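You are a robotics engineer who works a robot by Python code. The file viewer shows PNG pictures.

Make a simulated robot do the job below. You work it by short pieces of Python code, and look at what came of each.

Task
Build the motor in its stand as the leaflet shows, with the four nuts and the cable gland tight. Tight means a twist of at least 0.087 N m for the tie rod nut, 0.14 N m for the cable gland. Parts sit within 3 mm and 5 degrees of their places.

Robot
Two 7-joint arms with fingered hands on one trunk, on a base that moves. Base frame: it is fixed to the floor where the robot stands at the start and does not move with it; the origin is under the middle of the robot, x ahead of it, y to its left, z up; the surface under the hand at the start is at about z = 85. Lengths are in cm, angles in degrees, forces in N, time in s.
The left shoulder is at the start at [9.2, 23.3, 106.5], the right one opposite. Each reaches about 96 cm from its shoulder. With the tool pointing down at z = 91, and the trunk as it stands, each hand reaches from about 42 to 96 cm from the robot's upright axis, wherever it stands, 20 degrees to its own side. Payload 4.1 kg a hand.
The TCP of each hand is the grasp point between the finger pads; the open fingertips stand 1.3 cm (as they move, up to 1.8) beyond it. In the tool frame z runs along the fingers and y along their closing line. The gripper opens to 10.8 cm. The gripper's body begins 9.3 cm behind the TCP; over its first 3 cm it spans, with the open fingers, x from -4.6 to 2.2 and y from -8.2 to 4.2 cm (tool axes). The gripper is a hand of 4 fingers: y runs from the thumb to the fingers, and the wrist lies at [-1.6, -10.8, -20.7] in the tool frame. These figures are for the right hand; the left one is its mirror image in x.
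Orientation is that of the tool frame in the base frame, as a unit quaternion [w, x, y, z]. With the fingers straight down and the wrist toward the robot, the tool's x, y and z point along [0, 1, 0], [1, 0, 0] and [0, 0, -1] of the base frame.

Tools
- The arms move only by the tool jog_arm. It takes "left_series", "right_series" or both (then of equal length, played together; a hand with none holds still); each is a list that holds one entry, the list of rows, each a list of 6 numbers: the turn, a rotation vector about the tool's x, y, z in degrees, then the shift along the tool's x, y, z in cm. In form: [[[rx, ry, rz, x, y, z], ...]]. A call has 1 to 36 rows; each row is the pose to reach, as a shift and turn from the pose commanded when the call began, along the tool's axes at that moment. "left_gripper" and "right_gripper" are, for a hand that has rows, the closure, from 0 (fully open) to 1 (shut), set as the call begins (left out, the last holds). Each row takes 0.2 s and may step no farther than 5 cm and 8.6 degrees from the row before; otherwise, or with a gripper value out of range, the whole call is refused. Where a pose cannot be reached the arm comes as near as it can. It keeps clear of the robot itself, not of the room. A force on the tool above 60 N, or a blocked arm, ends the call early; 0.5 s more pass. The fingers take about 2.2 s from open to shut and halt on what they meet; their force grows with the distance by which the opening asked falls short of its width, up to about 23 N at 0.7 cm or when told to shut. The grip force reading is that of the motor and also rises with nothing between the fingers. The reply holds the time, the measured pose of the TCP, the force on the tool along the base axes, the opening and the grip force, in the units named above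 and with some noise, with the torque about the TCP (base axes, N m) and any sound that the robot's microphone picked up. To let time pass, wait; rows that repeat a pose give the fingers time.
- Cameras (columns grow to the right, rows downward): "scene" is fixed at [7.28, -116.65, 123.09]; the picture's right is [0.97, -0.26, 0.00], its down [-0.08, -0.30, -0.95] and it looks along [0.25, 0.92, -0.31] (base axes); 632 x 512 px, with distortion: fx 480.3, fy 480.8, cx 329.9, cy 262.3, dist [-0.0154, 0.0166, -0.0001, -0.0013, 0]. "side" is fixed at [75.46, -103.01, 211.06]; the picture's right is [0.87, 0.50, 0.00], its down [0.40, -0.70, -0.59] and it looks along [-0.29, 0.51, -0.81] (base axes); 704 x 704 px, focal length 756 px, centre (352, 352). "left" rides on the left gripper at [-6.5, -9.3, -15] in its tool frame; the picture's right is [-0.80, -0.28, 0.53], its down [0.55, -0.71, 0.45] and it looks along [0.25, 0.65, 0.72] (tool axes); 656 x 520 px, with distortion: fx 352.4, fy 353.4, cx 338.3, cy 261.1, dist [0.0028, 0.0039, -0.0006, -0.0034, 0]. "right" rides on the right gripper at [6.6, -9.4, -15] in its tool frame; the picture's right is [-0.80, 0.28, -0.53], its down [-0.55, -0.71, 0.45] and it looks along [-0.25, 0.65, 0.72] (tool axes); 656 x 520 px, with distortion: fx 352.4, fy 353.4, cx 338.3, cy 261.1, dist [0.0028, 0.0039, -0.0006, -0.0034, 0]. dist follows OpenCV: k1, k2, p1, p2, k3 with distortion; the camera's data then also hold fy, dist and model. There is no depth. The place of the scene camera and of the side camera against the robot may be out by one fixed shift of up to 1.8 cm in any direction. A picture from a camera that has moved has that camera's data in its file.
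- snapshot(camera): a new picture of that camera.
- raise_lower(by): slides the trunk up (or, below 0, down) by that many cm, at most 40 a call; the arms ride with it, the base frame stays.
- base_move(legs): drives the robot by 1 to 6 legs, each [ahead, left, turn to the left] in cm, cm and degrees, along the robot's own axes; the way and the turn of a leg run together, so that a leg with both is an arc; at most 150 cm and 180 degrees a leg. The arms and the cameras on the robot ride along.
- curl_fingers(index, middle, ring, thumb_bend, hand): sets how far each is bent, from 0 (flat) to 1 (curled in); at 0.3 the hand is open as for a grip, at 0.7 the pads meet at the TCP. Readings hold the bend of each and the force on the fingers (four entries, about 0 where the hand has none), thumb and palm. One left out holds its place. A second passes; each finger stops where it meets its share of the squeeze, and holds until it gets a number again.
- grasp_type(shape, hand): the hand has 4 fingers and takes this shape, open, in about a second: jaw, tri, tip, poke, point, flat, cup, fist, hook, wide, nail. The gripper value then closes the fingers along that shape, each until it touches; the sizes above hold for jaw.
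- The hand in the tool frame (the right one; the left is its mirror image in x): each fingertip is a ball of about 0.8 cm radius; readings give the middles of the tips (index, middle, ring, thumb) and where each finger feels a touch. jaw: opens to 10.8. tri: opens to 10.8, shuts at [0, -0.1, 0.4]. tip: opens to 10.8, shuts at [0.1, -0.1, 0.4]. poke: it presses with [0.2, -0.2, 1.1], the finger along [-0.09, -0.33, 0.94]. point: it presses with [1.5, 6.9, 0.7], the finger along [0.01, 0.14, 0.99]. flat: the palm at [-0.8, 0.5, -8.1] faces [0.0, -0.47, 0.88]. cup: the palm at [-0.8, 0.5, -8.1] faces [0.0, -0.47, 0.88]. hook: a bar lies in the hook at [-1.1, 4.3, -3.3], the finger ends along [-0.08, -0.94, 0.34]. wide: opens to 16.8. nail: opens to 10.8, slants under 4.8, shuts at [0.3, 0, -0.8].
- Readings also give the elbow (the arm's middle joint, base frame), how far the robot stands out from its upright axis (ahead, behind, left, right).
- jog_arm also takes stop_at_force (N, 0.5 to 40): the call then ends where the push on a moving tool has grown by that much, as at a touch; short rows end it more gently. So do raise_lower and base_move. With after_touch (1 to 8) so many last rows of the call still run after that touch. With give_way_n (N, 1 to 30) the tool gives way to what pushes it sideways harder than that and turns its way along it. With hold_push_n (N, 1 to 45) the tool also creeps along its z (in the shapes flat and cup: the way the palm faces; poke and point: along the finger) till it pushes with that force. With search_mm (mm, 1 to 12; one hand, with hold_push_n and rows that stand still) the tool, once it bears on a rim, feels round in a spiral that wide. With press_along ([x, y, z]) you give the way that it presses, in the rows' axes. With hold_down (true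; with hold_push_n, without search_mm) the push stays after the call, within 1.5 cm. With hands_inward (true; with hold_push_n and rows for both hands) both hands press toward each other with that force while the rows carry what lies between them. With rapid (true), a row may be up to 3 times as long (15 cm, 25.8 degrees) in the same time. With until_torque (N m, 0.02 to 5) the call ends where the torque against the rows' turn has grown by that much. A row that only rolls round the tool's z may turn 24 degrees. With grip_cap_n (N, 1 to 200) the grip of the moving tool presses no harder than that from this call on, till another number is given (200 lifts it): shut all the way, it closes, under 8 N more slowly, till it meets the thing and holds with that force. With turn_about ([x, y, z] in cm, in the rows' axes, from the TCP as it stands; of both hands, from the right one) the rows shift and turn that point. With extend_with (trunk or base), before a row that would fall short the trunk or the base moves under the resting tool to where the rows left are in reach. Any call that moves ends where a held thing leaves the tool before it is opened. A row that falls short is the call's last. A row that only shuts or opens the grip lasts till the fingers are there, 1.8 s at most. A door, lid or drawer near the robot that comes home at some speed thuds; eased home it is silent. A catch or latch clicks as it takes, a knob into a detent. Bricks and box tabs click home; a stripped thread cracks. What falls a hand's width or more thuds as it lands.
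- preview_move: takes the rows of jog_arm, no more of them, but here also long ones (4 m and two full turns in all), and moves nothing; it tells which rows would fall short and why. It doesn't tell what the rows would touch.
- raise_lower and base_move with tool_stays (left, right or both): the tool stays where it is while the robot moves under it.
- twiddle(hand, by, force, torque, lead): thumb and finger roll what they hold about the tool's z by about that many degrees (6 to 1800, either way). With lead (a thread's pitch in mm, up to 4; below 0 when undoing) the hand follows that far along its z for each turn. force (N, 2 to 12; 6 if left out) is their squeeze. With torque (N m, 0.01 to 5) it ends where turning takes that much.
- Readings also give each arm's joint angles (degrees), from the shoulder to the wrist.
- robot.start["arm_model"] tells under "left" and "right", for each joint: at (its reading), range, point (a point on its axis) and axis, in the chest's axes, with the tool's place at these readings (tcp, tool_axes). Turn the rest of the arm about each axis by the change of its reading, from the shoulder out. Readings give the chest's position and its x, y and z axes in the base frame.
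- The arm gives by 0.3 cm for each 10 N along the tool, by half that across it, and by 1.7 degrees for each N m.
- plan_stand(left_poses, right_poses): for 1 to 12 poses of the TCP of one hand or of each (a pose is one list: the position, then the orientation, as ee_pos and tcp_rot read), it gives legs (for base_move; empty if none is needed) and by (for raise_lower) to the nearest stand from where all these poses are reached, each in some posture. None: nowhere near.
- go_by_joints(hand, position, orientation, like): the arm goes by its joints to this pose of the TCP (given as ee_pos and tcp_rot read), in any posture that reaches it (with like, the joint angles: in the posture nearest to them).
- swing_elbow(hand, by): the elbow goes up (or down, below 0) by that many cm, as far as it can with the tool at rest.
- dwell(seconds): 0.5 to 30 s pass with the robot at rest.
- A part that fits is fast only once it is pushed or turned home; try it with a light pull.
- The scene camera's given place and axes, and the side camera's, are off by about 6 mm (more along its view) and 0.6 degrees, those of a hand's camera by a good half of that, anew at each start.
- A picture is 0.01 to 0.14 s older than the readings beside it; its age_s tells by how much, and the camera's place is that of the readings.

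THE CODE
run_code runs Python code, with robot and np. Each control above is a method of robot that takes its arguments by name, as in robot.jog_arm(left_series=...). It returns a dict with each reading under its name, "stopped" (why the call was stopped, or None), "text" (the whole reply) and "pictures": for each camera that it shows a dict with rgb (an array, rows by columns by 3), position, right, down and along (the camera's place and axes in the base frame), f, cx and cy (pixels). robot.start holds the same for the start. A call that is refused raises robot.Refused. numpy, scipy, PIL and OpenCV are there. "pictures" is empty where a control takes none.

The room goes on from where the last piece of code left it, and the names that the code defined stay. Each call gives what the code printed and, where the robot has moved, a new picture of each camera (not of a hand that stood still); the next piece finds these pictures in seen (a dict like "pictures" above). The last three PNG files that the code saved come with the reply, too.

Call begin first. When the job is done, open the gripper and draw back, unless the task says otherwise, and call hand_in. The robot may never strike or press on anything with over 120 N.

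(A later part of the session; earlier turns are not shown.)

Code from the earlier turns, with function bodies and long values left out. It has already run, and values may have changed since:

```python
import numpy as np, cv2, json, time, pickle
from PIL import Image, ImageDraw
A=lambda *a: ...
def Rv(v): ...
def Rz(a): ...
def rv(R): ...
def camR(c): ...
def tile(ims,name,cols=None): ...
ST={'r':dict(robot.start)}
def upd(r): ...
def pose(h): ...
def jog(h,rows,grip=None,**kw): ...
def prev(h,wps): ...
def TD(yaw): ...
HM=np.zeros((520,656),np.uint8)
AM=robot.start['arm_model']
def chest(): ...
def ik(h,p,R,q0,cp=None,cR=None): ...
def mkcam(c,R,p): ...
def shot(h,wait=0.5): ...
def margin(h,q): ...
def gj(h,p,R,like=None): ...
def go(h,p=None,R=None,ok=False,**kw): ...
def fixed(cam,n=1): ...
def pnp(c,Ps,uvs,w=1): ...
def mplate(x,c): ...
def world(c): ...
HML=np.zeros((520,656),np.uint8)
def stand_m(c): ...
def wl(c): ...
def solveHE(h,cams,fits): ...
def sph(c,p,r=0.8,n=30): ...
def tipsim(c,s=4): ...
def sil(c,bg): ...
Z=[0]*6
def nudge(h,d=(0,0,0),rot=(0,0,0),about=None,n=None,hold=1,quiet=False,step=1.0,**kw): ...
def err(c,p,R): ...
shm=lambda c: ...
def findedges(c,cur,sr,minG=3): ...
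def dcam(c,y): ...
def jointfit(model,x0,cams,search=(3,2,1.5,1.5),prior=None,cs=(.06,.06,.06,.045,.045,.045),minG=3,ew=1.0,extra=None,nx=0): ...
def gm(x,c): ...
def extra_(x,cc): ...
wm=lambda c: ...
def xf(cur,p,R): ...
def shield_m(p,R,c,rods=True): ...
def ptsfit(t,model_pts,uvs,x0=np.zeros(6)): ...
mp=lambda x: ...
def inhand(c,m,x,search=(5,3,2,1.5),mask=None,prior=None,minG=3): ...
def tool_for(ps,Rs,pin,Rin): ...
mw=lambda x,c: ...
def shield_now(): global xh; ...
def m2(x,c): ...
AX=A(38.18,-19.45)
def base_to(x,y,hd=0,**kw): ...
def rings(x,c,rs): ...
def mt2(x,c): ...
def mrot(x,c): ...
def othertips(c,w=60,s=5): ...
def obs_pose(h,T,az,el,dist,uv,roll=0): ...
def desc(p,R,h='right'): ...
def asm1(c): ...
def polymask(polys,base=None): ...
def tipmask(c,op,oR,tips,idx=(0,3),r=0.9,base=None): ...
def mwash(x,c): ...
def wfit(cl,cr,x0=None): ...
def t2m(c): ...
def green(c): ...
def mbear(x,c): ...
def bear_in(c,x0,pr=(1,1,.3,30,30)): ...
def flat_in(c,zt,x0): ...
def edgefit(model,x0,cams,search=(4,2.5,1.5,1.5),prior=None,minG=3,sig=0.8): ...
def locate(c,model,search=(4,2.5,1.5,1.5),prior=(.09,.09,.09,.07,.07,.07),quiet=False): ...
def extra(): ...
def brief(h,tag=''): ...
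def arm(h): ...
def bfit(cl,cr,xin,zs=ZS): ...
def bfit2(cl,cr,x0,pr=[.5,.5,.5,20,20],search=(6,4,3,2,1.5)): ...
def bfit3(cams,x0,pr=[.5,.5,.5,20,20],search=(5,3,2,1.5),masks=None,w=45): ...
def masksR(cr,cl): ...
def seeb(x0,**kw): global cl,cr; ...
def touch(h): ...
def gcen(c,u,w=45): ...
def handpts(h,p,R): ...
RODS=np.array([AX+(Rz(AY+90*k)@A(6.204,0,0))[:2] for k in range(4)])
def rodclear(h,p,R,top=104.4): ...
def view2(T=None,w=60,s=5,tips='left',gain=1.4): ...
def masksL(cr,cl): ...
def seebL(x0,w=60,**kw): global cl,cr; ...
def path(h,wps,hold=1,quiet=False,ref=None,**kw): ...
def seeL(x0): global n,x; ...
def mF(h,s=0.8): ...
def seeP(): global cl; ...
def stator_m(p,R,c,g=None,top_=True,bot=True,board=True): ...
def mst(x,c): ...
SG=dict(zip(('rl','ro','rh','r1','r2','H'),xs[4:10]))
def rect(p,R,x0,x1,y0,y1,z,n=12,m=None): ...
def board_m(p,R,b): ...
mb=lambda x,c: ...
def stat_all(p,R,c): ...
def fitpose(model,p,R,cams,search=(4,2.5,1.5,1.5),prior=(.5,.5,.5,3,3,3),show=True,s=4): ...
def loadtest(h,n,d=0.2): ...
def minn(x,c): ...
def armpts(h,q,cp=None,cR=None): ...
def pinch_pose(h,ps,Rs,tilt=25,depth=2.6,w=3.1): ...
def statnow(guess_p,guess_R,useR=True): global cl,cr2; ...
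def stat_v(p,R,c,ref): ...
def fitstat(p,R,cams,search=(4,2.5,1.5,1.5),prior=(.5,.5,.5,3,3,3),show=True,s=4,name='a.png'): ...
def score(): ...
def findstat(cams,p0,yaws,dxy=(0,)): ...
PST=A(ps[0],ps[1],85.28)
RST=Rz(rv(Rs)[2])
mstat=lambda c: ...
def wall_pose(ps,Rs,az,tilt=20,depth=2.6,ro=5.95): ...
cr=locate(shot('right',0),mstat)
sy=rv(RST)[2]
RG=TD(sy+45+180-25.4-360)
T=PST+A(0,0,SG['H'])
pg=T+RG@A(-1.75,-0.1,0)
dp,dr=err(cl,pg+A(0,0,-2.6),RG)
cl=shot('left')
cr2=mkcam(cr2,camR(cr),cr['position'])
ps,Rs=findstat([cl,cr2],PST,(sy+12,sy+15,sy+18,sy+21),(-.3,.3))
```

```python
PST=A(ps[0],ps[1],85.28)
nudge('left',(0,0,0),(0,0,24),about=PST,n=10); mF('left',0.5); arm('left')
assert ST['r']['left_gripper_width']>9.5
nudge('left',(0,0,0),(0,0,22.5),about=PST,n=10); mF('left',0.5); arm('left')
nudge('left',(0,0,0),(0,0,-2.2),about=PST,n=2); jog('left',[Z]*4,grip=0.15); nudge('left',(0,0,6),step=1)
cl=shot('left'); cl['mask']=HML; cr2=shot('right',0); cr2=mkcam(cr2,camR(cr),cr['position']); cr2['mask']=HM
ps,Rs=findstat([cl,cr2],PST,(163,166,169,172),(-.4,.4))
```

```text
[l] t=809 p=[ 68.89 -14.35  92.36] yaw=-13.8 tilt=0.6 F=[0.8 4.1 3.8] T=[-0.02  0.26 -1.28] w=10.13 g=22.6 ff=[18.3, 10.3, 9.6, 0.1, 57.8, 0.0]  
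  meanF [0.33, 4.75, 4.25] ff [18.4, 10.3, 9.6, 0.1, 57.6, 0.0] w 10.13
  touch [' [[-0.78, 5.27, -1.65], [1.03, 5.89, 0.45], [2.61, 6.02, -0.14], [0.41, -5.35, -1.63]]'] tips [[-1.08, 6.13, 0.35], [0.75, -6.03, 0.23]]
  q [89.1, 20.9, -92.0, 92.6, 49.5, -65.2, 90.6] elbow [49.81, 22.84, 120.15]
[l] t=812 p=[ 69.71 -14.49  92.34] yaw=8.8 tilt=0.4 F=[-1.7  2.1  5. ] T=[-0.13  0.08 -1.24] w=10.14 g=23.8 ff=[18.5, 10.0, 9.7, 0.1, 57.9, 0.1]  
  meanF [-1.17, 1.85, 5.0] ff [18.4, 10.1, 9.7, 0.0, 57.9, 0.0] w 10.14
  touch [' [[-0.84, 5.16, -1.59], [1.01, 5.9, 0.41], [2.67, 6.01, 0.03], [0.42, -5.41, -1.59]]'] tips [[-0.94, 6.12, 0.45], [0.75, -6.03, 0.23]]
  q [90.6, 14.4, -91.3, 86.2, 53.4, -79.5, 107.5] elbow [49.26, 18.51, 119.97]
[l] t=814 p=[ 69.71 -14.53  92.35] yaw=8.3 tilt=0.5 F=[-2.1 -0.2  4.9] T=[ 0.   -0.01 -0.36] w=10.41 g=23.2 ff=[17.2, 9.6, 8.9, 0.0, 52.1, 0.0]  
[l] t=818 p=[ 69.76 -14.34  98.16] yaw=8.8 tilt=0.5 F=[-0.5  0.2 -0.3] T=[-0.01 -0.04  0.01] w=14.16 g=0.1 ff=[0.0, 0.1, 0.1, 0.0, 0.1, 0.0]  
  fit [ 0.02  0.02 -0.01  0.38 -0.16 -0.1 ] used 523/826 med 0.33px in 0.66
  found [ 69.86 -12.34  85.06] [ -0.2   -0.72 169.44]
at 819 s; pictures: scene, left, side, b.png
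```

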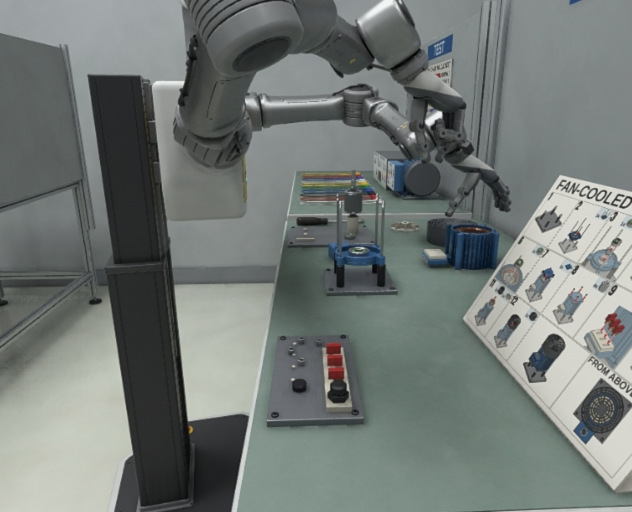

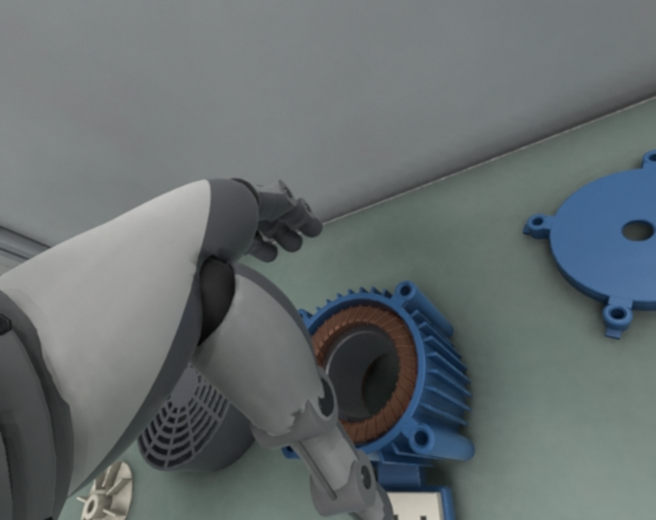

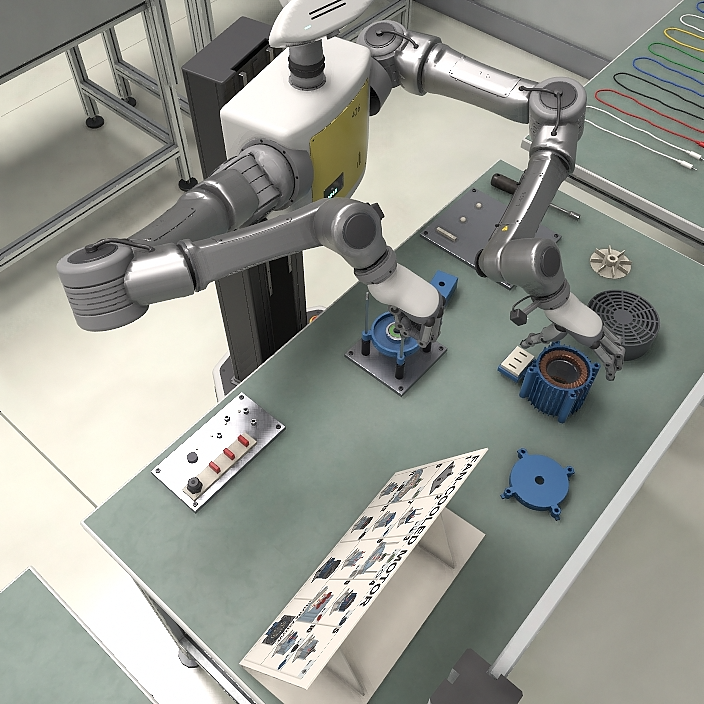

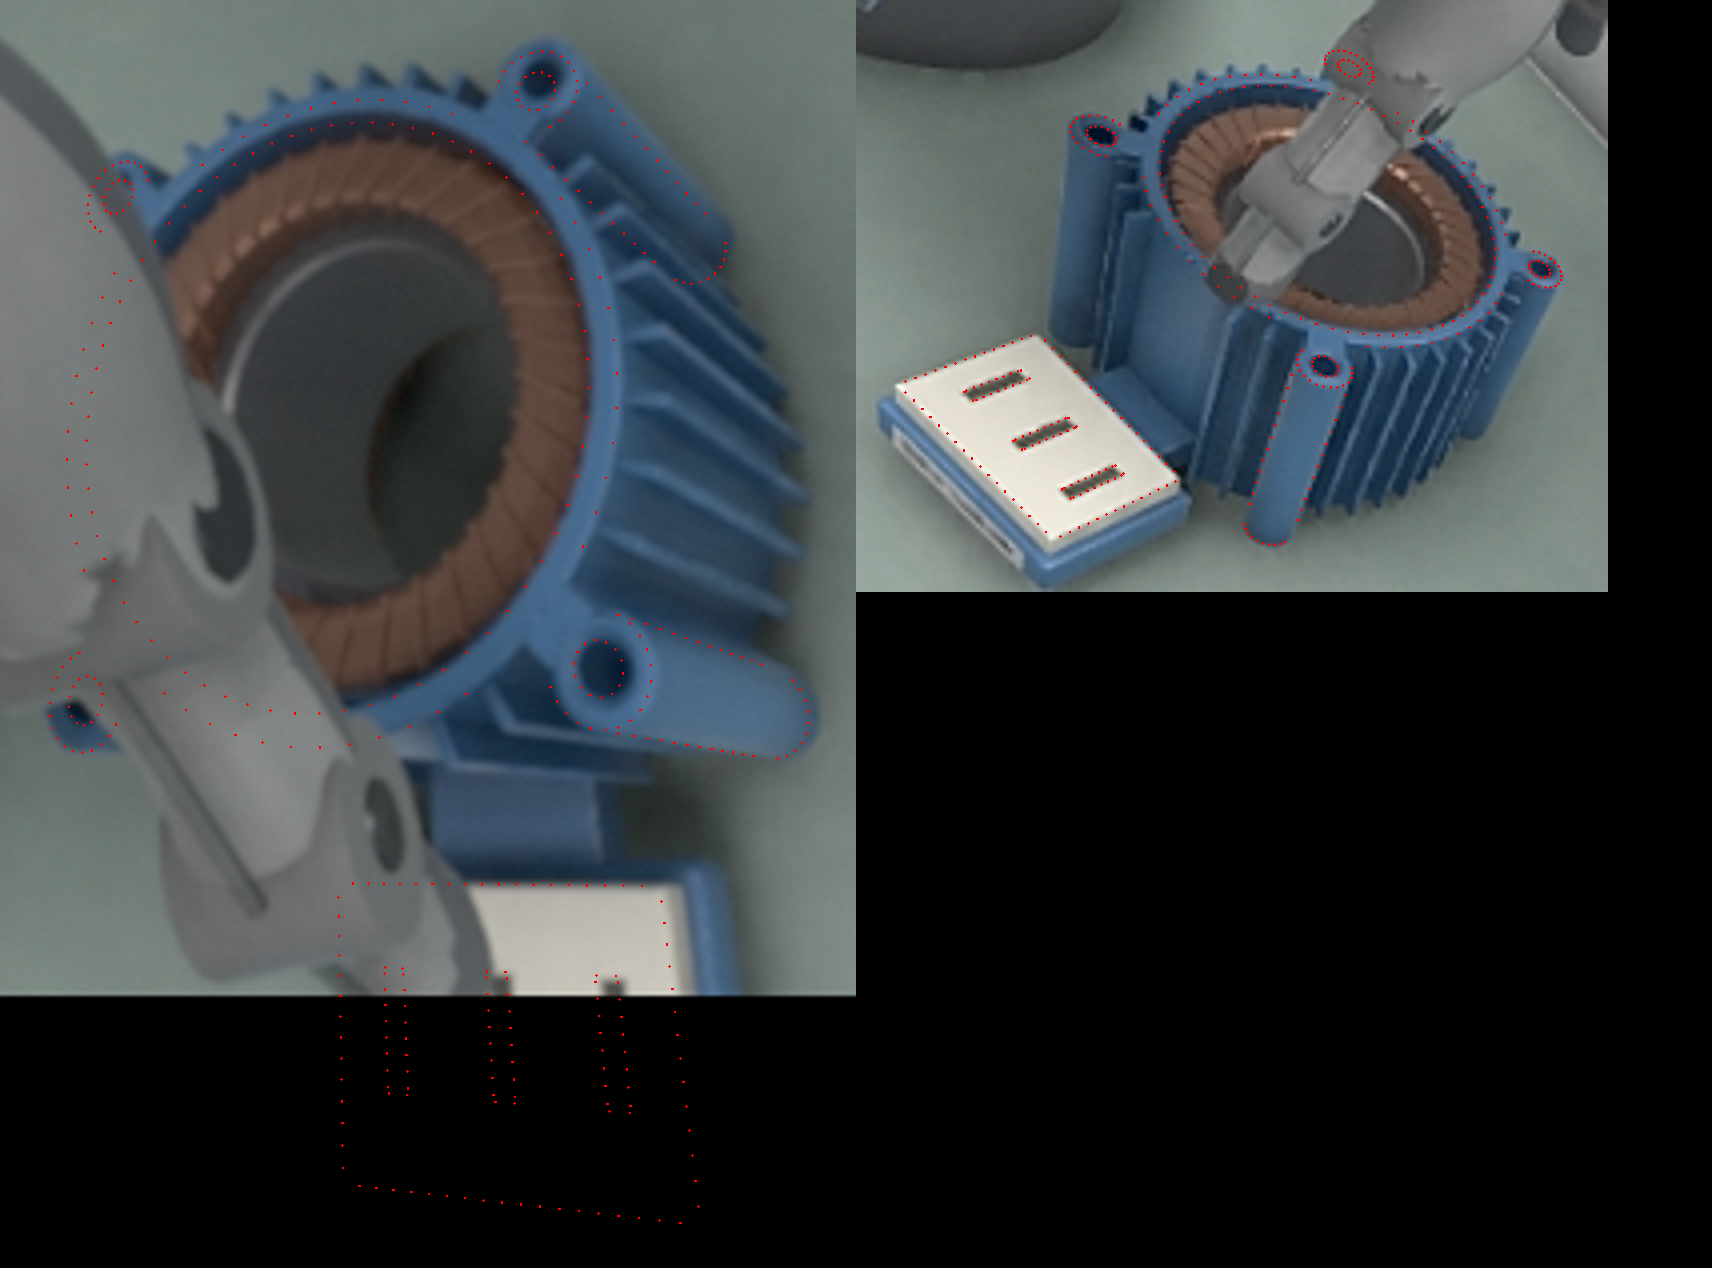

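```python
PST=A(ps[0],ps[1],85.28); RST=Rz(169.4)
def side_pose(h,ps,Rs,phi=45,yo=2.5,dep=3.0,back=0):
    s=1 if h=='left' else -1; xf=-Rs[:,0]; o=-s*Rs[:,1]; up=Rs[:,2]; f=np.radians(phi)
    y=xf; z=-o*np.cos(f)-up*np.sin(f); R=np.array([np.cross(y,z),y,z]).T
    return ps+up*(SG['H']-dep)+o*yo-z*back-xf*0.25,R
def segdist(P,a,b):
    t=np.clip((P-a)@(b-a)/((b-a)@(b-a)),0,1); return np.linalg.norm(a+t*(b-a)-P)
for nm,ps_,b,zt in (('pick',PST,(-2,0,-10),126),('high0',PST+A(0,0,20.5),(-2,0,-10),126),('high',A(*AX,106),(-24,-7,-10),126),('seat',A(*AX,92.5),(-24,-7,-10),126)):
    cp=A(b[0],b[1],zt); cR=Rz(b[2]); print(nm,b,zt)
    for h in ('left','right'):
      for q0 in ([70,30,-70,80,60,-40,40],[50,40,-40,90,40,-30,30],[60,40,-60,90,-100,40,-150]):
        p,R=side_pose(h,ps_,RST); q,e=ik(h,p,R,q0,cp,cR); ap=armpts(h,q,cp,cR); print('  ',h,np.round(q),round(e,1),'m',round(margin(h,q)),'elbow',ap[3].round(),'wrist',ap[5].round(),'rotor',round(segdist(A(49,21.2,104.7),ap[3],ap[5]),1))
```

```text
pick (-2, 0, -10) 126
   left [ 44.  35. -55.  90.  41. -35.  77.] 0 m 54 elbow [ 40.  34. 105.] wrist [ 62.   8. 104.] rotor 1.2
   left [ 36.  23. -35.  90.  41. -48.  58.] 0 m 46 elbow [36. 29. 99.] wrist [ 62.   8. 104.] rotor 4.0
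   left [  50.   38.  -56.   70. -103.   27. -137.] 0 m 35 elbow [ 42.  34. 109.] wrist [ 62.   8. 105.] rotor 3.4
   right [ 43.  34. -54.  90.  38. -36.  80.] 0 m 54 elbow [ 26. -45. 105.] wrist [ 56. -28. 104.] rotor 49.9
   right [ 35.  22. -34.  90.  38. -49.  60.] 0 m 45 elbow [ 24. -39.  99.] wrist [ 56. -28. 104.] rotor 49.9
   right [  51.   38.  -56.   71. -107.   27. -132.] 0 m 40 elbow [ 28. -47. 109.] wrist [ 56. -28. 105.] rotor 49.9
high0 (-2, 0, -10) 126
   left [ 60.  45. -51. 104.  54. -50.  85.] 0 m 40 elbow [ 45.  36. 117.] wrist [ 62.   8. 125.] rotor 15.7
   left [ 50.  31. -31. 103.  49. -67.  71.] 0 m 41 elbow [ 43.  30. 108.] wrist [ 62.   8. 125.] rotor 8.3
   left [  66.   47.  -52.   82. -102.   43. -121.] 0 m 51 elbow [ 46.  36. 121.] wrist [ 62.   8. 125.] rotor 18.2
   right [ 59.  44. -51. 104.  52. -51.  87.] 0 m 40 elbow [ 30. -49. 116.] wrist [ 56. -28. 125.] rotor 53.9
   right [ 50.  30. -30. 103.  47. -68.  73.] 0 m 41 elbow [ 30. -43. 108.] wrist [ 56. -28. 125.] rotor 53.9
   right [  66.   47.  -52.   83. -105.   43. -118.] 0 m 54 elbow [ 31. -50. 121.] wrist [ 56. -28. 125.] rotor 53.9
high (-24, -7, -10) 126
   left [ 54.  47. -50. 122.  43. -59.  98.] 0 m 22 elbow [ 21.  31. 114.] wrist [ 31.   1. 125.] rotor 28.0
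   left [ 43.  30. -30. 121.  41. -77.  81.] 0 m 23 elbow [ 18.  24. 104.] wrist [ 31.   1. 125.] rotor 27.9
   left [  63.   52.  -50.  104. -116.   49. -101.] 0 m 40 elbow [ 22.  32. 120.] wrist [ 31.   1. 125.] rotor 29.3
   right [ 52.  51. -48. 124.  45. -57.  97.] 0 m 20 elbow [  3. -60. 115.] wrist [ 24. -35. 125.] rotor 65.2
   right [ 41.  34. -28. 123.  43. -76.  80.] 0 m 21 elbow [  3. -53. 104.] wrist [ 24. -35. 125.] rotor 65.2
   right [  60.   56.  -49.  105. -113.   47. -102.] 0 m 39 elbow [  4. -61. 121.] wrist [ 24. -35. 125.] rotor 65.2
seat (-24, -7, -10) 126
   left [ 40.  40. -53. 114.  30. -50.  92.] 0 m 30 elbow [ 16.  31. 105.] wrist [ 31.   1. 112.] rotor 26.0
   left [ 30.  25. -34. 114.  32. -64.  71.] 0 m 30 elbow [11. 24. 97.] wrist [ 31.   1. 112.] rotor 27.7
   left [  50.   47.  -52.   99. -126.   40. -104.] 0 m 38 elbow [ 20.  32. 112.] wrist [ 31.   1. 112.] rotor 25.2
   right [ 38.  44. -52. 116.  31. -48.  92.] 0 m 28 elbow [ -1. -58. 106.] wrist [ 24. -35. 112.] rotor 62.3
   right [ 28.  28. -32. 116.  34. -63.  71.] 0 m 28 elbow [ -3. -50.  97.] wrist [ 24. -35. 112.] rotor 62.3
   right [  48.   51.  -51.  100. -124.   38. -106.] 0 m 40 elbow [  2. -60. 113.] wrist [ 24. -35. 112.] rotor 62.3
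at 819 s; pictures: none, as the robot has not moved
```

```python
for nm,ps_,b,zt in (('pick',PST,(0,-3,-8),130),('high0',PST+A(0,0,20.5),(0,-3,-8),130),('high',A(*AX,106),(-24,-7,-8),130),('seat',A(*AX,92.5),(-24,-7,-8),130)):
    cp=A(b[0],b[1],zt); cR=Rz(b[2]); print(nm,b,zt)
    for h in ('left','right'):
      for q0 in ([90,40,-95,90,60,-40,110],[70,50,-85,90,50,-20,100]):
        p,R=side_pose(h,ps_,RST); q,e=ik(h,p,R,q0,cp,cR); ap=armpts(h,q,cp,cR); print('  ',h,np.round(q),round(e,1),'m',round(margin(h,q)),'elbow',ap[3].round(),'wrist',ap[5].round(),'rotor',round(segdist(A(49,21.2,104.7),ap[3],ap[5]),1))
print(ST['r']['chest position'],ST['r']['trunk travel left (down, up)'])
```

```text
pick (0, -3, -8) 130
   left [ 55.  42. -85.  86.  16. -14. 118.] 0 m 54 elbow [ 44.  34. 116.] wrist [ 62.   8. 105.] rotor 6.7
   left [ 51.  41. -77.  88.  26. -18. 103.] 0 m 56 elbow [ 43.  34. 114.] wrist [ 62.   8. 105.] rotor 5.5
   right [ 53.  41. -82.  88.   9. -21. 126.] 0 m 46 elbow [ 31. -50. 114.] wrist [ 56. -28. 105.] rotor 49.9
   right [ 48.  39. -73.  89.  18. -25. 109.] 0 m 55 elbow [ 30. -49. 111.] wrist [ 56. -28. 104.] rotor 49.9
high0 (0, -3, -8) 130
   left [ 78.  56. -89. 106.  40. -23. 115.] 0 m 38 elbow [ 46.  37. 132.] wrist [ 62.   8. 125.] rotor 24.1
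   left [ 73.  55. -81. 106.  45. -29. 106.] 0 m 38 elbow [ 46.  37. 129.] wrist [ 62.   8. 125.] rotor 22.8
   right [ 76.  55. -87. 108.  32. -30. 124.] 0 m 36 elbow [ 33. -54. 131.] wrist [ 56. -28. 125.] rotor 53.9
   right [ 69.  53. -76. 109.  38. -36. 113.] 0 m 35 elbow [ 33. -54. 127.] wrist [ 56. -28. 125.] rotor 53.9
high (-24, -7, -8) 130
   left [ 75.  55. -87. 118.  28. -35. 127.] 0 m 26 elbow [ 22.  33. 130.] wrist [ 31.   1. 125.] rotor 32.3
   left [ 67.  53. -76. 119.  33. -41. 116.] 0 m 25 elbow [ 21.  33. 126.] wrist [ 31.   1. 125.] rotor 31.2
   right [ 72.  65. -86. 122.  25. -33. 129.] 0 m 22 elbow [  4. -62. 131.] wrist [ 24. -35. 125.] rotor 65.2
   right [ 62.  63. -73. 123.  32. -39. 117.] 0 m 21 elbow [  3. -62. 127.] wrist [ 24. -35. 125.] rotor 65.2
seat (-24, -7, -8) 130
   left [ 59.  47. -86. 106.  11. -30. 128.] 0 m 38 elbow [ 20.  32. 119.] wrist [ 31.   1. 112.] rotor 25.9
   left [ 52.  45. -75. 108.  19. -35. 113.] 0 m 36 elbow [ 18.  32. 115.] wrist [ 31.   1. 112.] rotor 25.9
   right [ 55.  56. -84. 110.   7. -29. 131.] 0 m 34 elbow [  3. -61. 120.] wrist [ 24. -35. 112.] rotor 62.3
   right [ 46.  53. -72. 112.  16. -33. 115.] 0 m 32 elbow [  1. -60. 116.] wrist [ 24. -35. 112.] rotor 62.3
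[2.48, -0.58, 118.44] [-69.5, 24.5]
at 819 s; pictures: none, as the robot has not moved
```

```python
def family(h,p,R,cp,cR,n=30,seed=0):
    rg=A(AM[h]['range']); rs=np.random.RandomState(seed); out=[]
    for i in range(n):
        q0=A([rs.uniform(30,110),rs.uniform(0,60),rs.uniform(-120,-30),90,rs.uniform(0,70),rs.uniform(-70,-10),rs.uniform(60,130)])
        q,e=ik(h,p,R,q0,cp,cR)
        if e<0.1: out.append((q,armpts(h,q,cp,cR)))
    out.sort(key=lambda a:a[1][3][2]); return out
ROT=A(49,21.2,104.7)
for phi in (45,55):
  for b,zt in (((0,-3,-8),126),((-2,-13,0),126),((-2,-18,5),126)):
    cp=A(b[0],b[1],zt); cR=Rz(b[2]); print(phi,b,zt)
    fam=family('left',*side_pose('left',PST,RST,phi),cp,cR)
    for q,ap in fam[::max(1,len(fam)//5)]+fam[-1:]: print('    ',np.round(q),'m',round(margin('left',q)),'elbow',ap[3].round(),'wrist',ap[5].round(),'rotor',round(segdist(ROT,ap[3],ap[5]),1))
```

```text
45 (0, -3, -8) 126
     [ 40.  35. -51.  94.  42. -38.  73.] m 50 elbow [ 39.  33. 103.] wrist [ 62.   8. 104.] rotor 1.0
     [ 44.  38. -58.  94.  40. -34.  80.] m 50 elbow [ 40.  34. 106.] wrist [ 62.   8. 104.] rotor 1.6
     [ 48.  41. -66.  94.  37. -28.  89.] m 50 elbow [ 42.  35. 108.] wrist [ 62.   8. 104.] rotor 3.1
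     [ 52.  43. -72.  93.  33. -24.  97.] m 51 elbow [ 43.  35. 111.] wrist [ 62.   8. 104.] rotor 4.3
     [ 58.  45. -84.  92.  22. -18. 114.] m 52 elbow [ 44.  35. 114.] wrist [ 62.   8. 105.] rotor 6.2
     [ 63.  46. -92.  89.   9. -13. 133.] m 39 elbow [ 45.  34. 117.] wrist [ 62.   8. 104.] rotor 7.6
45 (-2, -13, 0) 126
     [ 47.  36. -54.  88.  62. -34.  55.] m 56 elbow [ 35.  28. 107.] wrist [ 62.   8. 105.] rotor 3.4
     [ 55.  42. -71.  88.  62. -22.  66.] m 56 elbow [ 37.  29. 112.] wrist [ 62.   8. 104.] rotor 4.4
     [ 59.  43. -78.  88.  60. -17.  73.] m 56 elbow [ 38.  29. 114.] wrist [ 62.   8. 105.] rotor 5.4
     [ 63.  44. -86.  87.  55. -12.  82.] m 57 elbow [ 38.  29. 116.] wrist [ 62.   8. 104.] rotor 6.4
     [ 67.  44. -94.  85.  42.  -5.  99.] m 53 elbow [ 39.  29. 118.] wrist [ 62.   8. 104.] rotor 7.4
     [ 68.  44. -98.  81.  21.  -0. 121.] m 49 elbow [ 40.  29. 119.] wrist [ 62.   8. 105.] rotor 7.8
45 (-2, -18, 5) 126
     [ 50.  35. -55.  83.  73. -34.  43.] m 58 elbow [ 33.  24. 108.] wrist [ 62.   8. 105.] rotor 5.5
     [ 60.  40. -74.  84.  80. -21.  50.] m 60 elbow [ 35.  26. 114.] wrist [ 62.   8. 105.] rotor 6.4
     [ 67.  42. -86.  84.  83. -12.  54.] m 60 elbow [ 36.  26. 118.] wrist [ 62.   8. 105.] rotor 7.9
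     [  74.   41. -105.   79.   39.    5.  106.] m 42 elbow [ 38.  25. 121.] wrist [ 62.   8. 104.] rotor 9.4
     [  76.   41. -104.   83.   70.    1.   77.] m 43 elbow [ 38.  24. 122.] wrist [ 62.   8. 105.] rotor 10.1
     [  76.   41. -103.   84.   78.    0.   69.] m 44 elbow [ 38.  24. 122.] wrist [ 62.   8. 104.] rotor 10.1
55 (0, -3, -8) 126
     [ 42.  33. -51.  96.  36. -49.  72.] m 48 elbow [ 40.  31. 104.] wrist [ 62.   5. 107.] rotor 0.6
     [ 47.  38. -60.  96.  36. -43.  80.] m 48 elbow [ 42.  33. 107.] wrist [ 62.   5. 107.] rotor 2.5
     [ 52.  41. -68.  96.  35. -39.  88.] m 48 elbow [ 43.  34. 110.] wrist [ 62.   5. 107.] rotor 4.5
     [ 56.  43. -75.  96.  33. -35.  96.] m 48 elbow [ 44.  34. 113.] wrist [ 62.   5. 107.] rotor 6.2
     [ 64.  45. -88.  95.  27. -28. 109.] m 49 elbow [ 46.  34. 117.] wrist [ 62.   5. 107.] rotor 8.8
     [  73.   45. -102.   92.   15.  -21.  130.] m 42 elbow [ 48.  32. 121.] wrist [ 62.   5. 107.] rotor 11.4
55 (-2, -13, 0) 126
     [ 48.  35. -55.  90.  52. -42.  60.] m 54 elbow [ 35.  27. 107.] wrist [ 62.   5. 107.] rotor 5.0
     [ 54.  39. -66.  90.  52. -35.  68.] m 54 elbow [ 37.  28. 111.] wrist [ 62.   5. 107.] rotor 5.6
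     [ 59.  42. -75.  90.  51. -29.  75.] m 54 elbow [ 38.  29. 114.] wrist [ 62.   5. 107.] rotor 6.9
     [ 63.  43. -82.  90.  49. -24.  82.] m 54 elbow [ 39.  29. 116.] wrist [ 62.   5. 107.] rotor 8.0
     [ 70.  44. -94.  89.  42. -17.  96.] m 53 elbow [ 40.  28. 120.] wrist [ 62.   5. 107.] rotor 9.9
     [  75.   44. -105.   85.   25.   -9.  118.] m 42 elbow [ 41.  27. 122.] wrist [ 62.   5. 107.] rotor 11.5
55 (-2, -18, 5) 126
     [ 51.  34. -57.  86.  60. -41.  51.] m 57 elbow [ 33.  24. 108.] wrist [ 62.   5. 107.] rotor 7.1
     [ 59.  39. -70.  86.  62. -31.  59.] m 58 elbow [ 35.  25. 113.] wrist [ 62.   5. 107.] rotor 7.8
     [ 64.  41. -80.  86.  62. -25.  65.] m 58 elbow [ 36.  26. 116.] wrist [ 62.   5. 107.] rotor 8.9
     [ 69.  42. -88.  86.  61. -19.  72.] m 58 elbow [ 37.  25. 119.] wrist [ 62.   5. 107.] rotor 10.1
     [  75.   42. -100.   85.   52.  -10.   87.] m 47 elbow [ 38.  25. 122.] wrist [ 62.   5. 107.] rotor 11.7
     [  78.   41. -109.   82.   32.   -3.  112.] m 38 elbow [ 39.  24. 124.] wrist [ 62.   5. 107.] rotor 12.6
at 819 s; pictures: none, as the robot has not moved
```

```python
go('left',A(64,0,112),TD(-15),via=[(A(69.8,-14.3,108),None)])
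upd(robot.raise_lower(by=8)); base_to(-2,-18,5); brief('left'); brief('right'); print(ST['r']['chest position'])
upd(robot.grasp_type(shape='wide',hand='right'))
PHI=47
pl,Rl=side_pose('left',PST,RST,PHI,2.45,3.1); pr,Rr=side_pose('right',PST,RST,PHI,2.45,3.1)
cp,cR=chest()
for h,p,R in (('left',pl,Rl),('right',pr,Rr)):
    p=p-R[:,2]*12+A(0,0,8); print(h,p); arm(h); print(prev(h,[(p,R)])[:200])
    fam=family(h,p,R,cp,cR,n=12)
    for q,ap in fam[::3]+fam[-1:]: print('    ',np.round(q),'m',round(margin(h,q)),'elbow',ap[3].round(),'wrist',ap[5].round())
```

```text
[l] t=821 p=[ 64.03   0.01 111.95] yaw=-15.3 tilt=0.5 F=[-0.2  0.   0.8] T=[-0.03  0.   -0.01] w=14.15 g=0.1 ff=[0.1, 0.1, 0.0, 0.1, 0.0, 0.1]  
base [-1.13, -18.06, 4.9] None 
[l] t=825 p=[ 59.9  -12.55 119.89] yaw=-10.3 tilt=0.3 F=[ 0.2 -0.6  1.5] T=[-0.04  0.    0.01] w=14.15 g=0.1 ff=[0.0, 0.0, 0.1, 0.1, 0.0, 0.0]  
[r] t=825 p=[ 46.28 -47.76 122.07] yaw=10.2 tilt=0.0 F=[-0.9 -0.1  0. ] T=[0.01 0.01 0.01] w=1.04 g=0.2 ff=[0.0, 0.0, 0.0, 0.1, 0.0, 0.1]  
[-1.01, -18.21, 126.8]
left [ 71.57  -1.84 107.69]
  q [97.3, 48.2, -76.3, 119.4, 66.9, -77.1, 81.2] elbow [38.2, 23.33, 139.29]
every row is in reach
left fingertips at the last pose, as now bent (base frame): [[79.3, -3.5, 108.8], [79.6, -2.3, 107.6], [80.0, -0.7, 106.8], [64.0, 0.6, 107.5]]
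     [ 56.  47. -43.  92.  83. -50.  44.] m 52 elbow [ 33.  30. 116.] wrist [ 64.  15. 122.]
     [ 62.  51. -54.  92.  88. -42.  45.] m 52 elbow [ 33.  31. 120.] wrist [ 64.  15. 122.]
     [ 76.  57. -76.  92. 102. -28.  42.] m 52 elbow [ 34.  32. 128.] wrist [ 64.  15. 122.]
     [ 82.  57. -86.  92. 110. -23.  38.] m 52 elbow [ 35.  31. 131.] wrist [ 64.  15. 122.]
     [ 106.   49. -137.   91.   65.   21.  101.] m 10 elbow [ 37.  24. 142.] wrist [ 64.  15. 122.]
right [ 67.66 -22.75 107.69]
  q [-40.5, 108.6, 60.5, 144.5, 84.3, -65.1, 60.7] elbow [12.63, -76.88, 140.33]
right hand would fall short: row 3 (row 3: joint 1, 2 at its end (1 is at the shoulder); short by 8.4 cm and 11.0 degrees; another posture of the arm reaches the last pose; with extend_with the robot 
     [ 38.  39. -33. 118.  32. -71.  90.] m 26 elbow [ 35. -59. 105.] wrist [ 54. -36. 122.]
     [ 43.  47. -43. 118.  33. -64. 100.] m 26 elbow [ 36. -62. 110.] wrist [ 54. -36. 122.]
     [ 49.  54. -52. 119.  32. -57. 108.] m 25 elbow [ 37. -64. 115.] wrist [ 54. -36. 122.]
     [ 56.  59. -64. 119.  30. -51. 117.] m 25 elbow [ 38. -66. 120.] wrist [ 54. -36. 122.]
     [ 75.  65. -91. 118.  22. -39. 139.] m 26 elbow [ 39. -65. 129.] wrist [ 54. -36. 122.]
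at 826 s; pictures: scene, right, left, side
```

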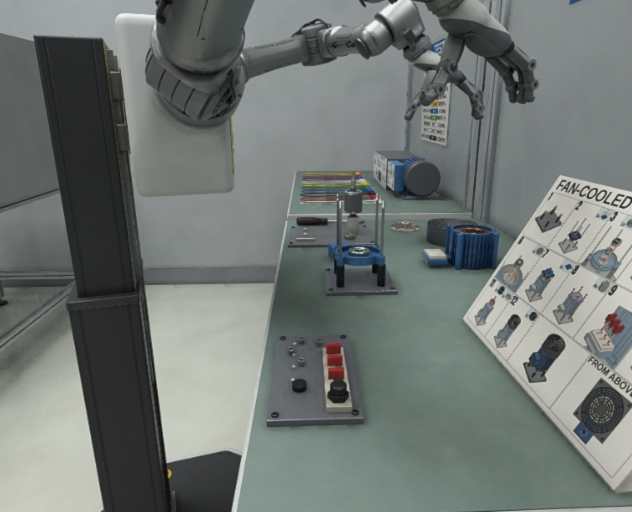

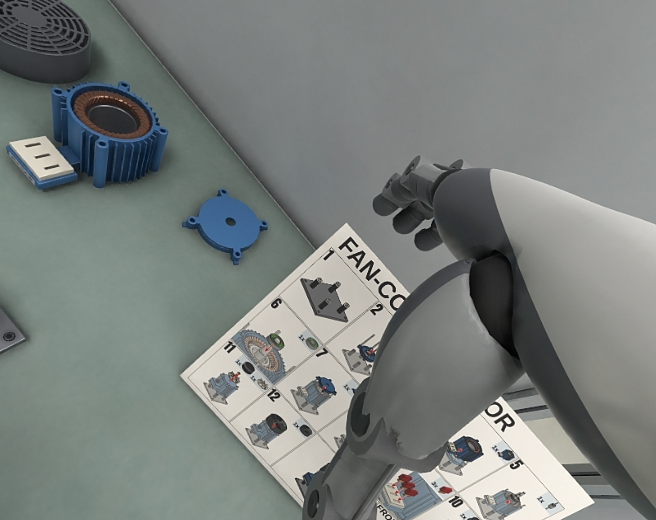

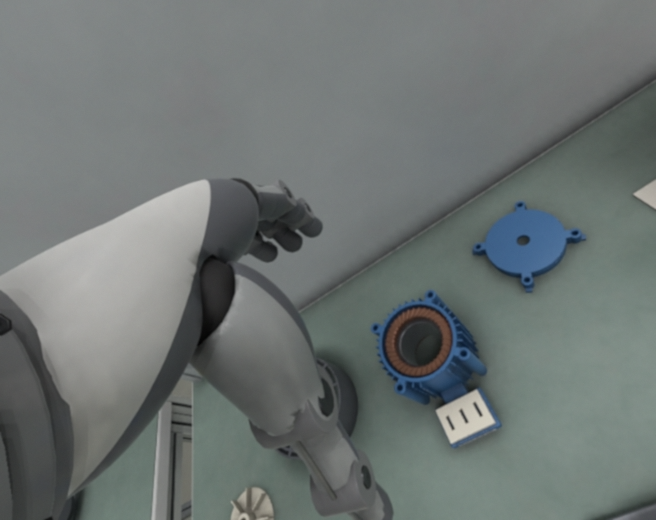

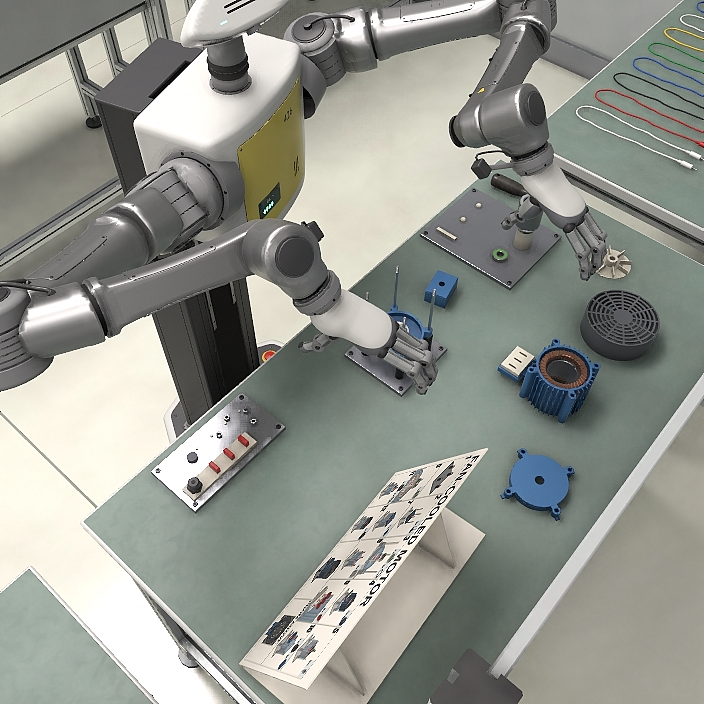

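```python
go('left',A(72,4,116),Rl); arm('left')
gj('right',A(62,-30,126),Rr,like=[65,62,-68,119,35,-55,115])
```

```text
[l] t=829 p=[ 72.15   3.83 116.03] yaw=-10.6 tilt=43.3 F=[ 0.2 -0.5 -0.2] T=[-0.01  0.02  0.02] w=14.15 g=0.0 ff=[0.1, 0.0, 0.0, 0.0, 0.0, 0.1]  
  q [71.8, 60.1, -57.7, 88.9, 106.0, -45.1, 36.2] elbow [32.13, 33.86, 128.11]
[r] t=834 p=[ 61.88 -30.03 125.93] yaw=-10.8 tilt=42.9 F=[-0.1  0.  -0.4] T=[ 0.02  0.03 -0.01] w=16.68 g=0.1 ff=[0.0, 0.1, 0.0, 0.1, 0.0, 0.0]  
  q [85.7, 85.3, -74.5, 133.1, 58.7, -46.4, 117.3] elbow [29.29, -71.93, 138.34]
at 834 s; pictures: scene, right, left, side
```

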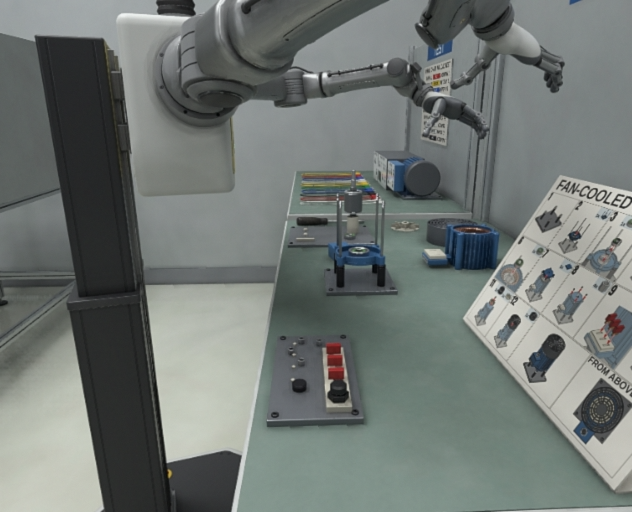

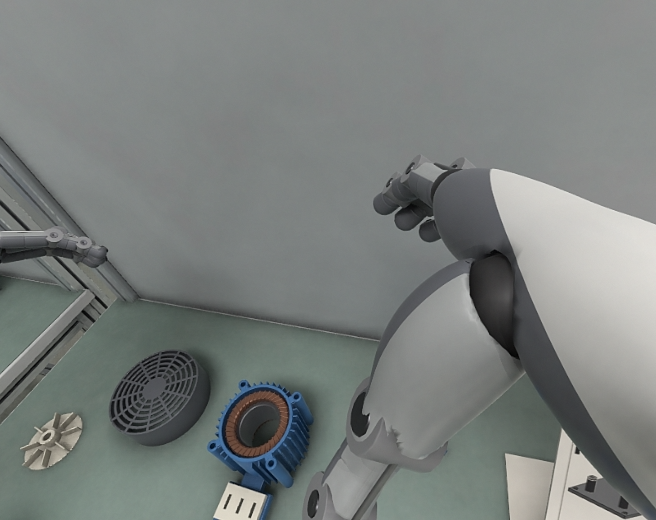

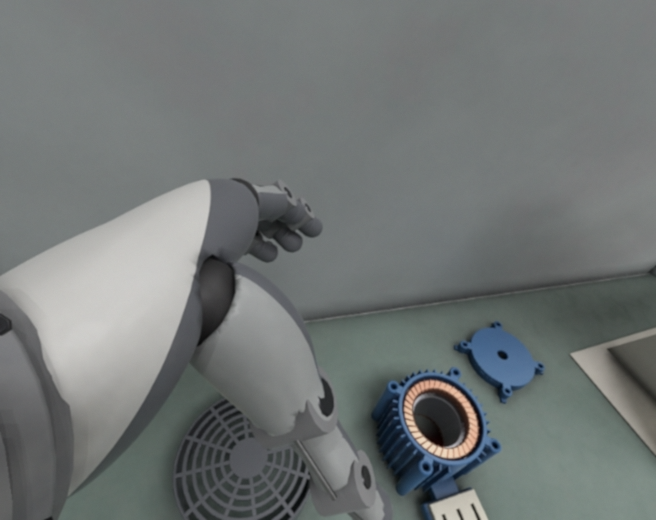

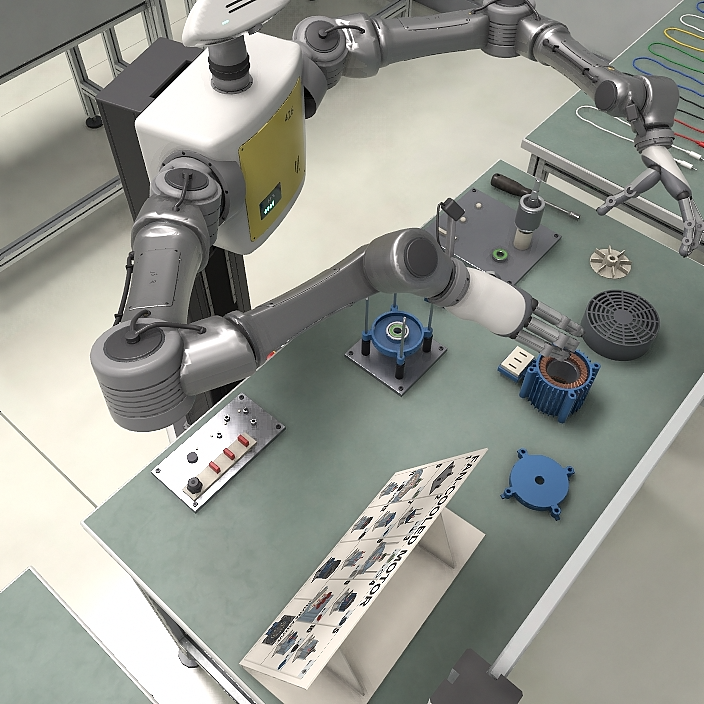

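```python
OBST={'rotor':[ROT],'rods':[A(*r_,104.3) for r_ in RODS],'leaf':[A(50.9,-44.2,85)+(A(66,-47,112)-A(50.9,-44.2,85))*t for t in np.linspace(0,1,10)]+[A(66,-47,112)+(A(61,-88,112)-A(66,-47,112))*t for t in np.linspace(0,1,10)]}
def armchk(h):
    ap=armpts(h,A(ST['r'][h+'_joint angles']))
    print('  ',h,'q',np.round(ST['r'][h+'_joint angles']),'elbow',ap[3].round(),'wrist',ap[5].round(),{k:round(min(min(segdist(P,ap[i],ap[j]) for i,j in ((1,3),(3,5),(5,6))) for P in v),1) for k,v in OBST.items()})
go('left',pl-Rl[:,2]*8+A(0,0,8),Rl,grip=0.2); armchk('left')
upd(robot.swing_elbow(hand='left',by=10)); armchk('left')
go('left',pl-Rl[:,2]*8,Rl); armchk('left')
go('right',pr-Rr[:,2]*8+A(0,0,10),Rr,grip=0.2); armchk('right')
go('right',pr-Rr[:,2]*8,Rr); armchk('right')
mstat=lambda c: stat_v(PST,RST,c,(PST,RST))
cl=shot('left'); cr=shot('right',0); tile([Image.fromarray(c['rgb']) for c in (cl,cr)],'a.png')
```

```text
[l] t=835 p=[ 71.02  -4.47 104.72] yaw=-10.7 tilt=42.7 F=[ 0.2 -0.4  0.1] T=[ 0.01 -0.01  0.  ] w=13.49 g=0.1 ff=[0.1, 0.0, 0.0, 0.0, 0.1, 0.1]  
   left q [ 66.  52. -67.  94.  86. -32.  50.] elbow [ 34.  31. 123.] wrist [ 63.  13. 119.] {'rotor': np.float64(16.1), 'rods': np.float64(35.5), 'leaf': np.float64(56.2)}
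   left q [ 86.  54. -96.  94. 108. -13.  44.] elbow [ 36.  29. 133.] wrist [ 63.  13. 119.] {'rotor': np.float64(19.7), 'rods': np.float64(35.5), 'leaf': np.float64(56.2)}
[l] t=838 p=[71.12 -4.56 96.72] yaw=-10.9 tilt=43.0 F=[-0.3 -0.8 -0.4] T=[-0.02 -0.01 -0.02] w=13.49 g=0.1 ff=[0.0, 0.0, 0.0, 0.0, 0.0, 0.0]  
   left q [ 77.  50. -94.  88. 105. -11.  39.] elbow [ 37.  28. 127.] wrist [ 63.  13. 111.] {'rotor': np.float64(13.1), 'rods': np.float64(33.8), 'leaf': np.float64(55.5)}
[r] t=840 p=[ 68.1  -19.92 106.85] yaw=-10.6 tilt=43.0 F=[-0.3  0.2 -0.3] T=[0.03 0.01 0.01] w=13.43 g=0.1 ff=[0.0, 0.0, 0.0, 0.0, 0.0, 0.1]  
   right q [ 66.  59. -78. 117.  24. -47. 130.] elbow [ 40. -64. 124.] wrist [ 54. -33. 121.] {'rotor': np.float64(54.2), 'rods': np.float64(22.2), 'leaf': np.float64(19.2)}
[r] t=842 p=[ 68.18 -20.05  96.72] yaw=-10.5 tilt=43.0 F=[ 0.   0.  -0.4] T=[0.01 0.02 0.01] w=13.43 g=0.1 ff=[0.0, 0.0, 0.0, 0.1, 0.1, 0.0]  
   right q [ 55.  53. -79. 108.  11. -42. 132.] elbow [ 39. -63. 117.] wrist [ 54. -33. 111.] {'rotor': np.float64(52.8), 'rods': np.float64(16.8), 'leaf': np.float64(14.9)}
at 843 s; pictures: scene, right, left, side, a.png
```

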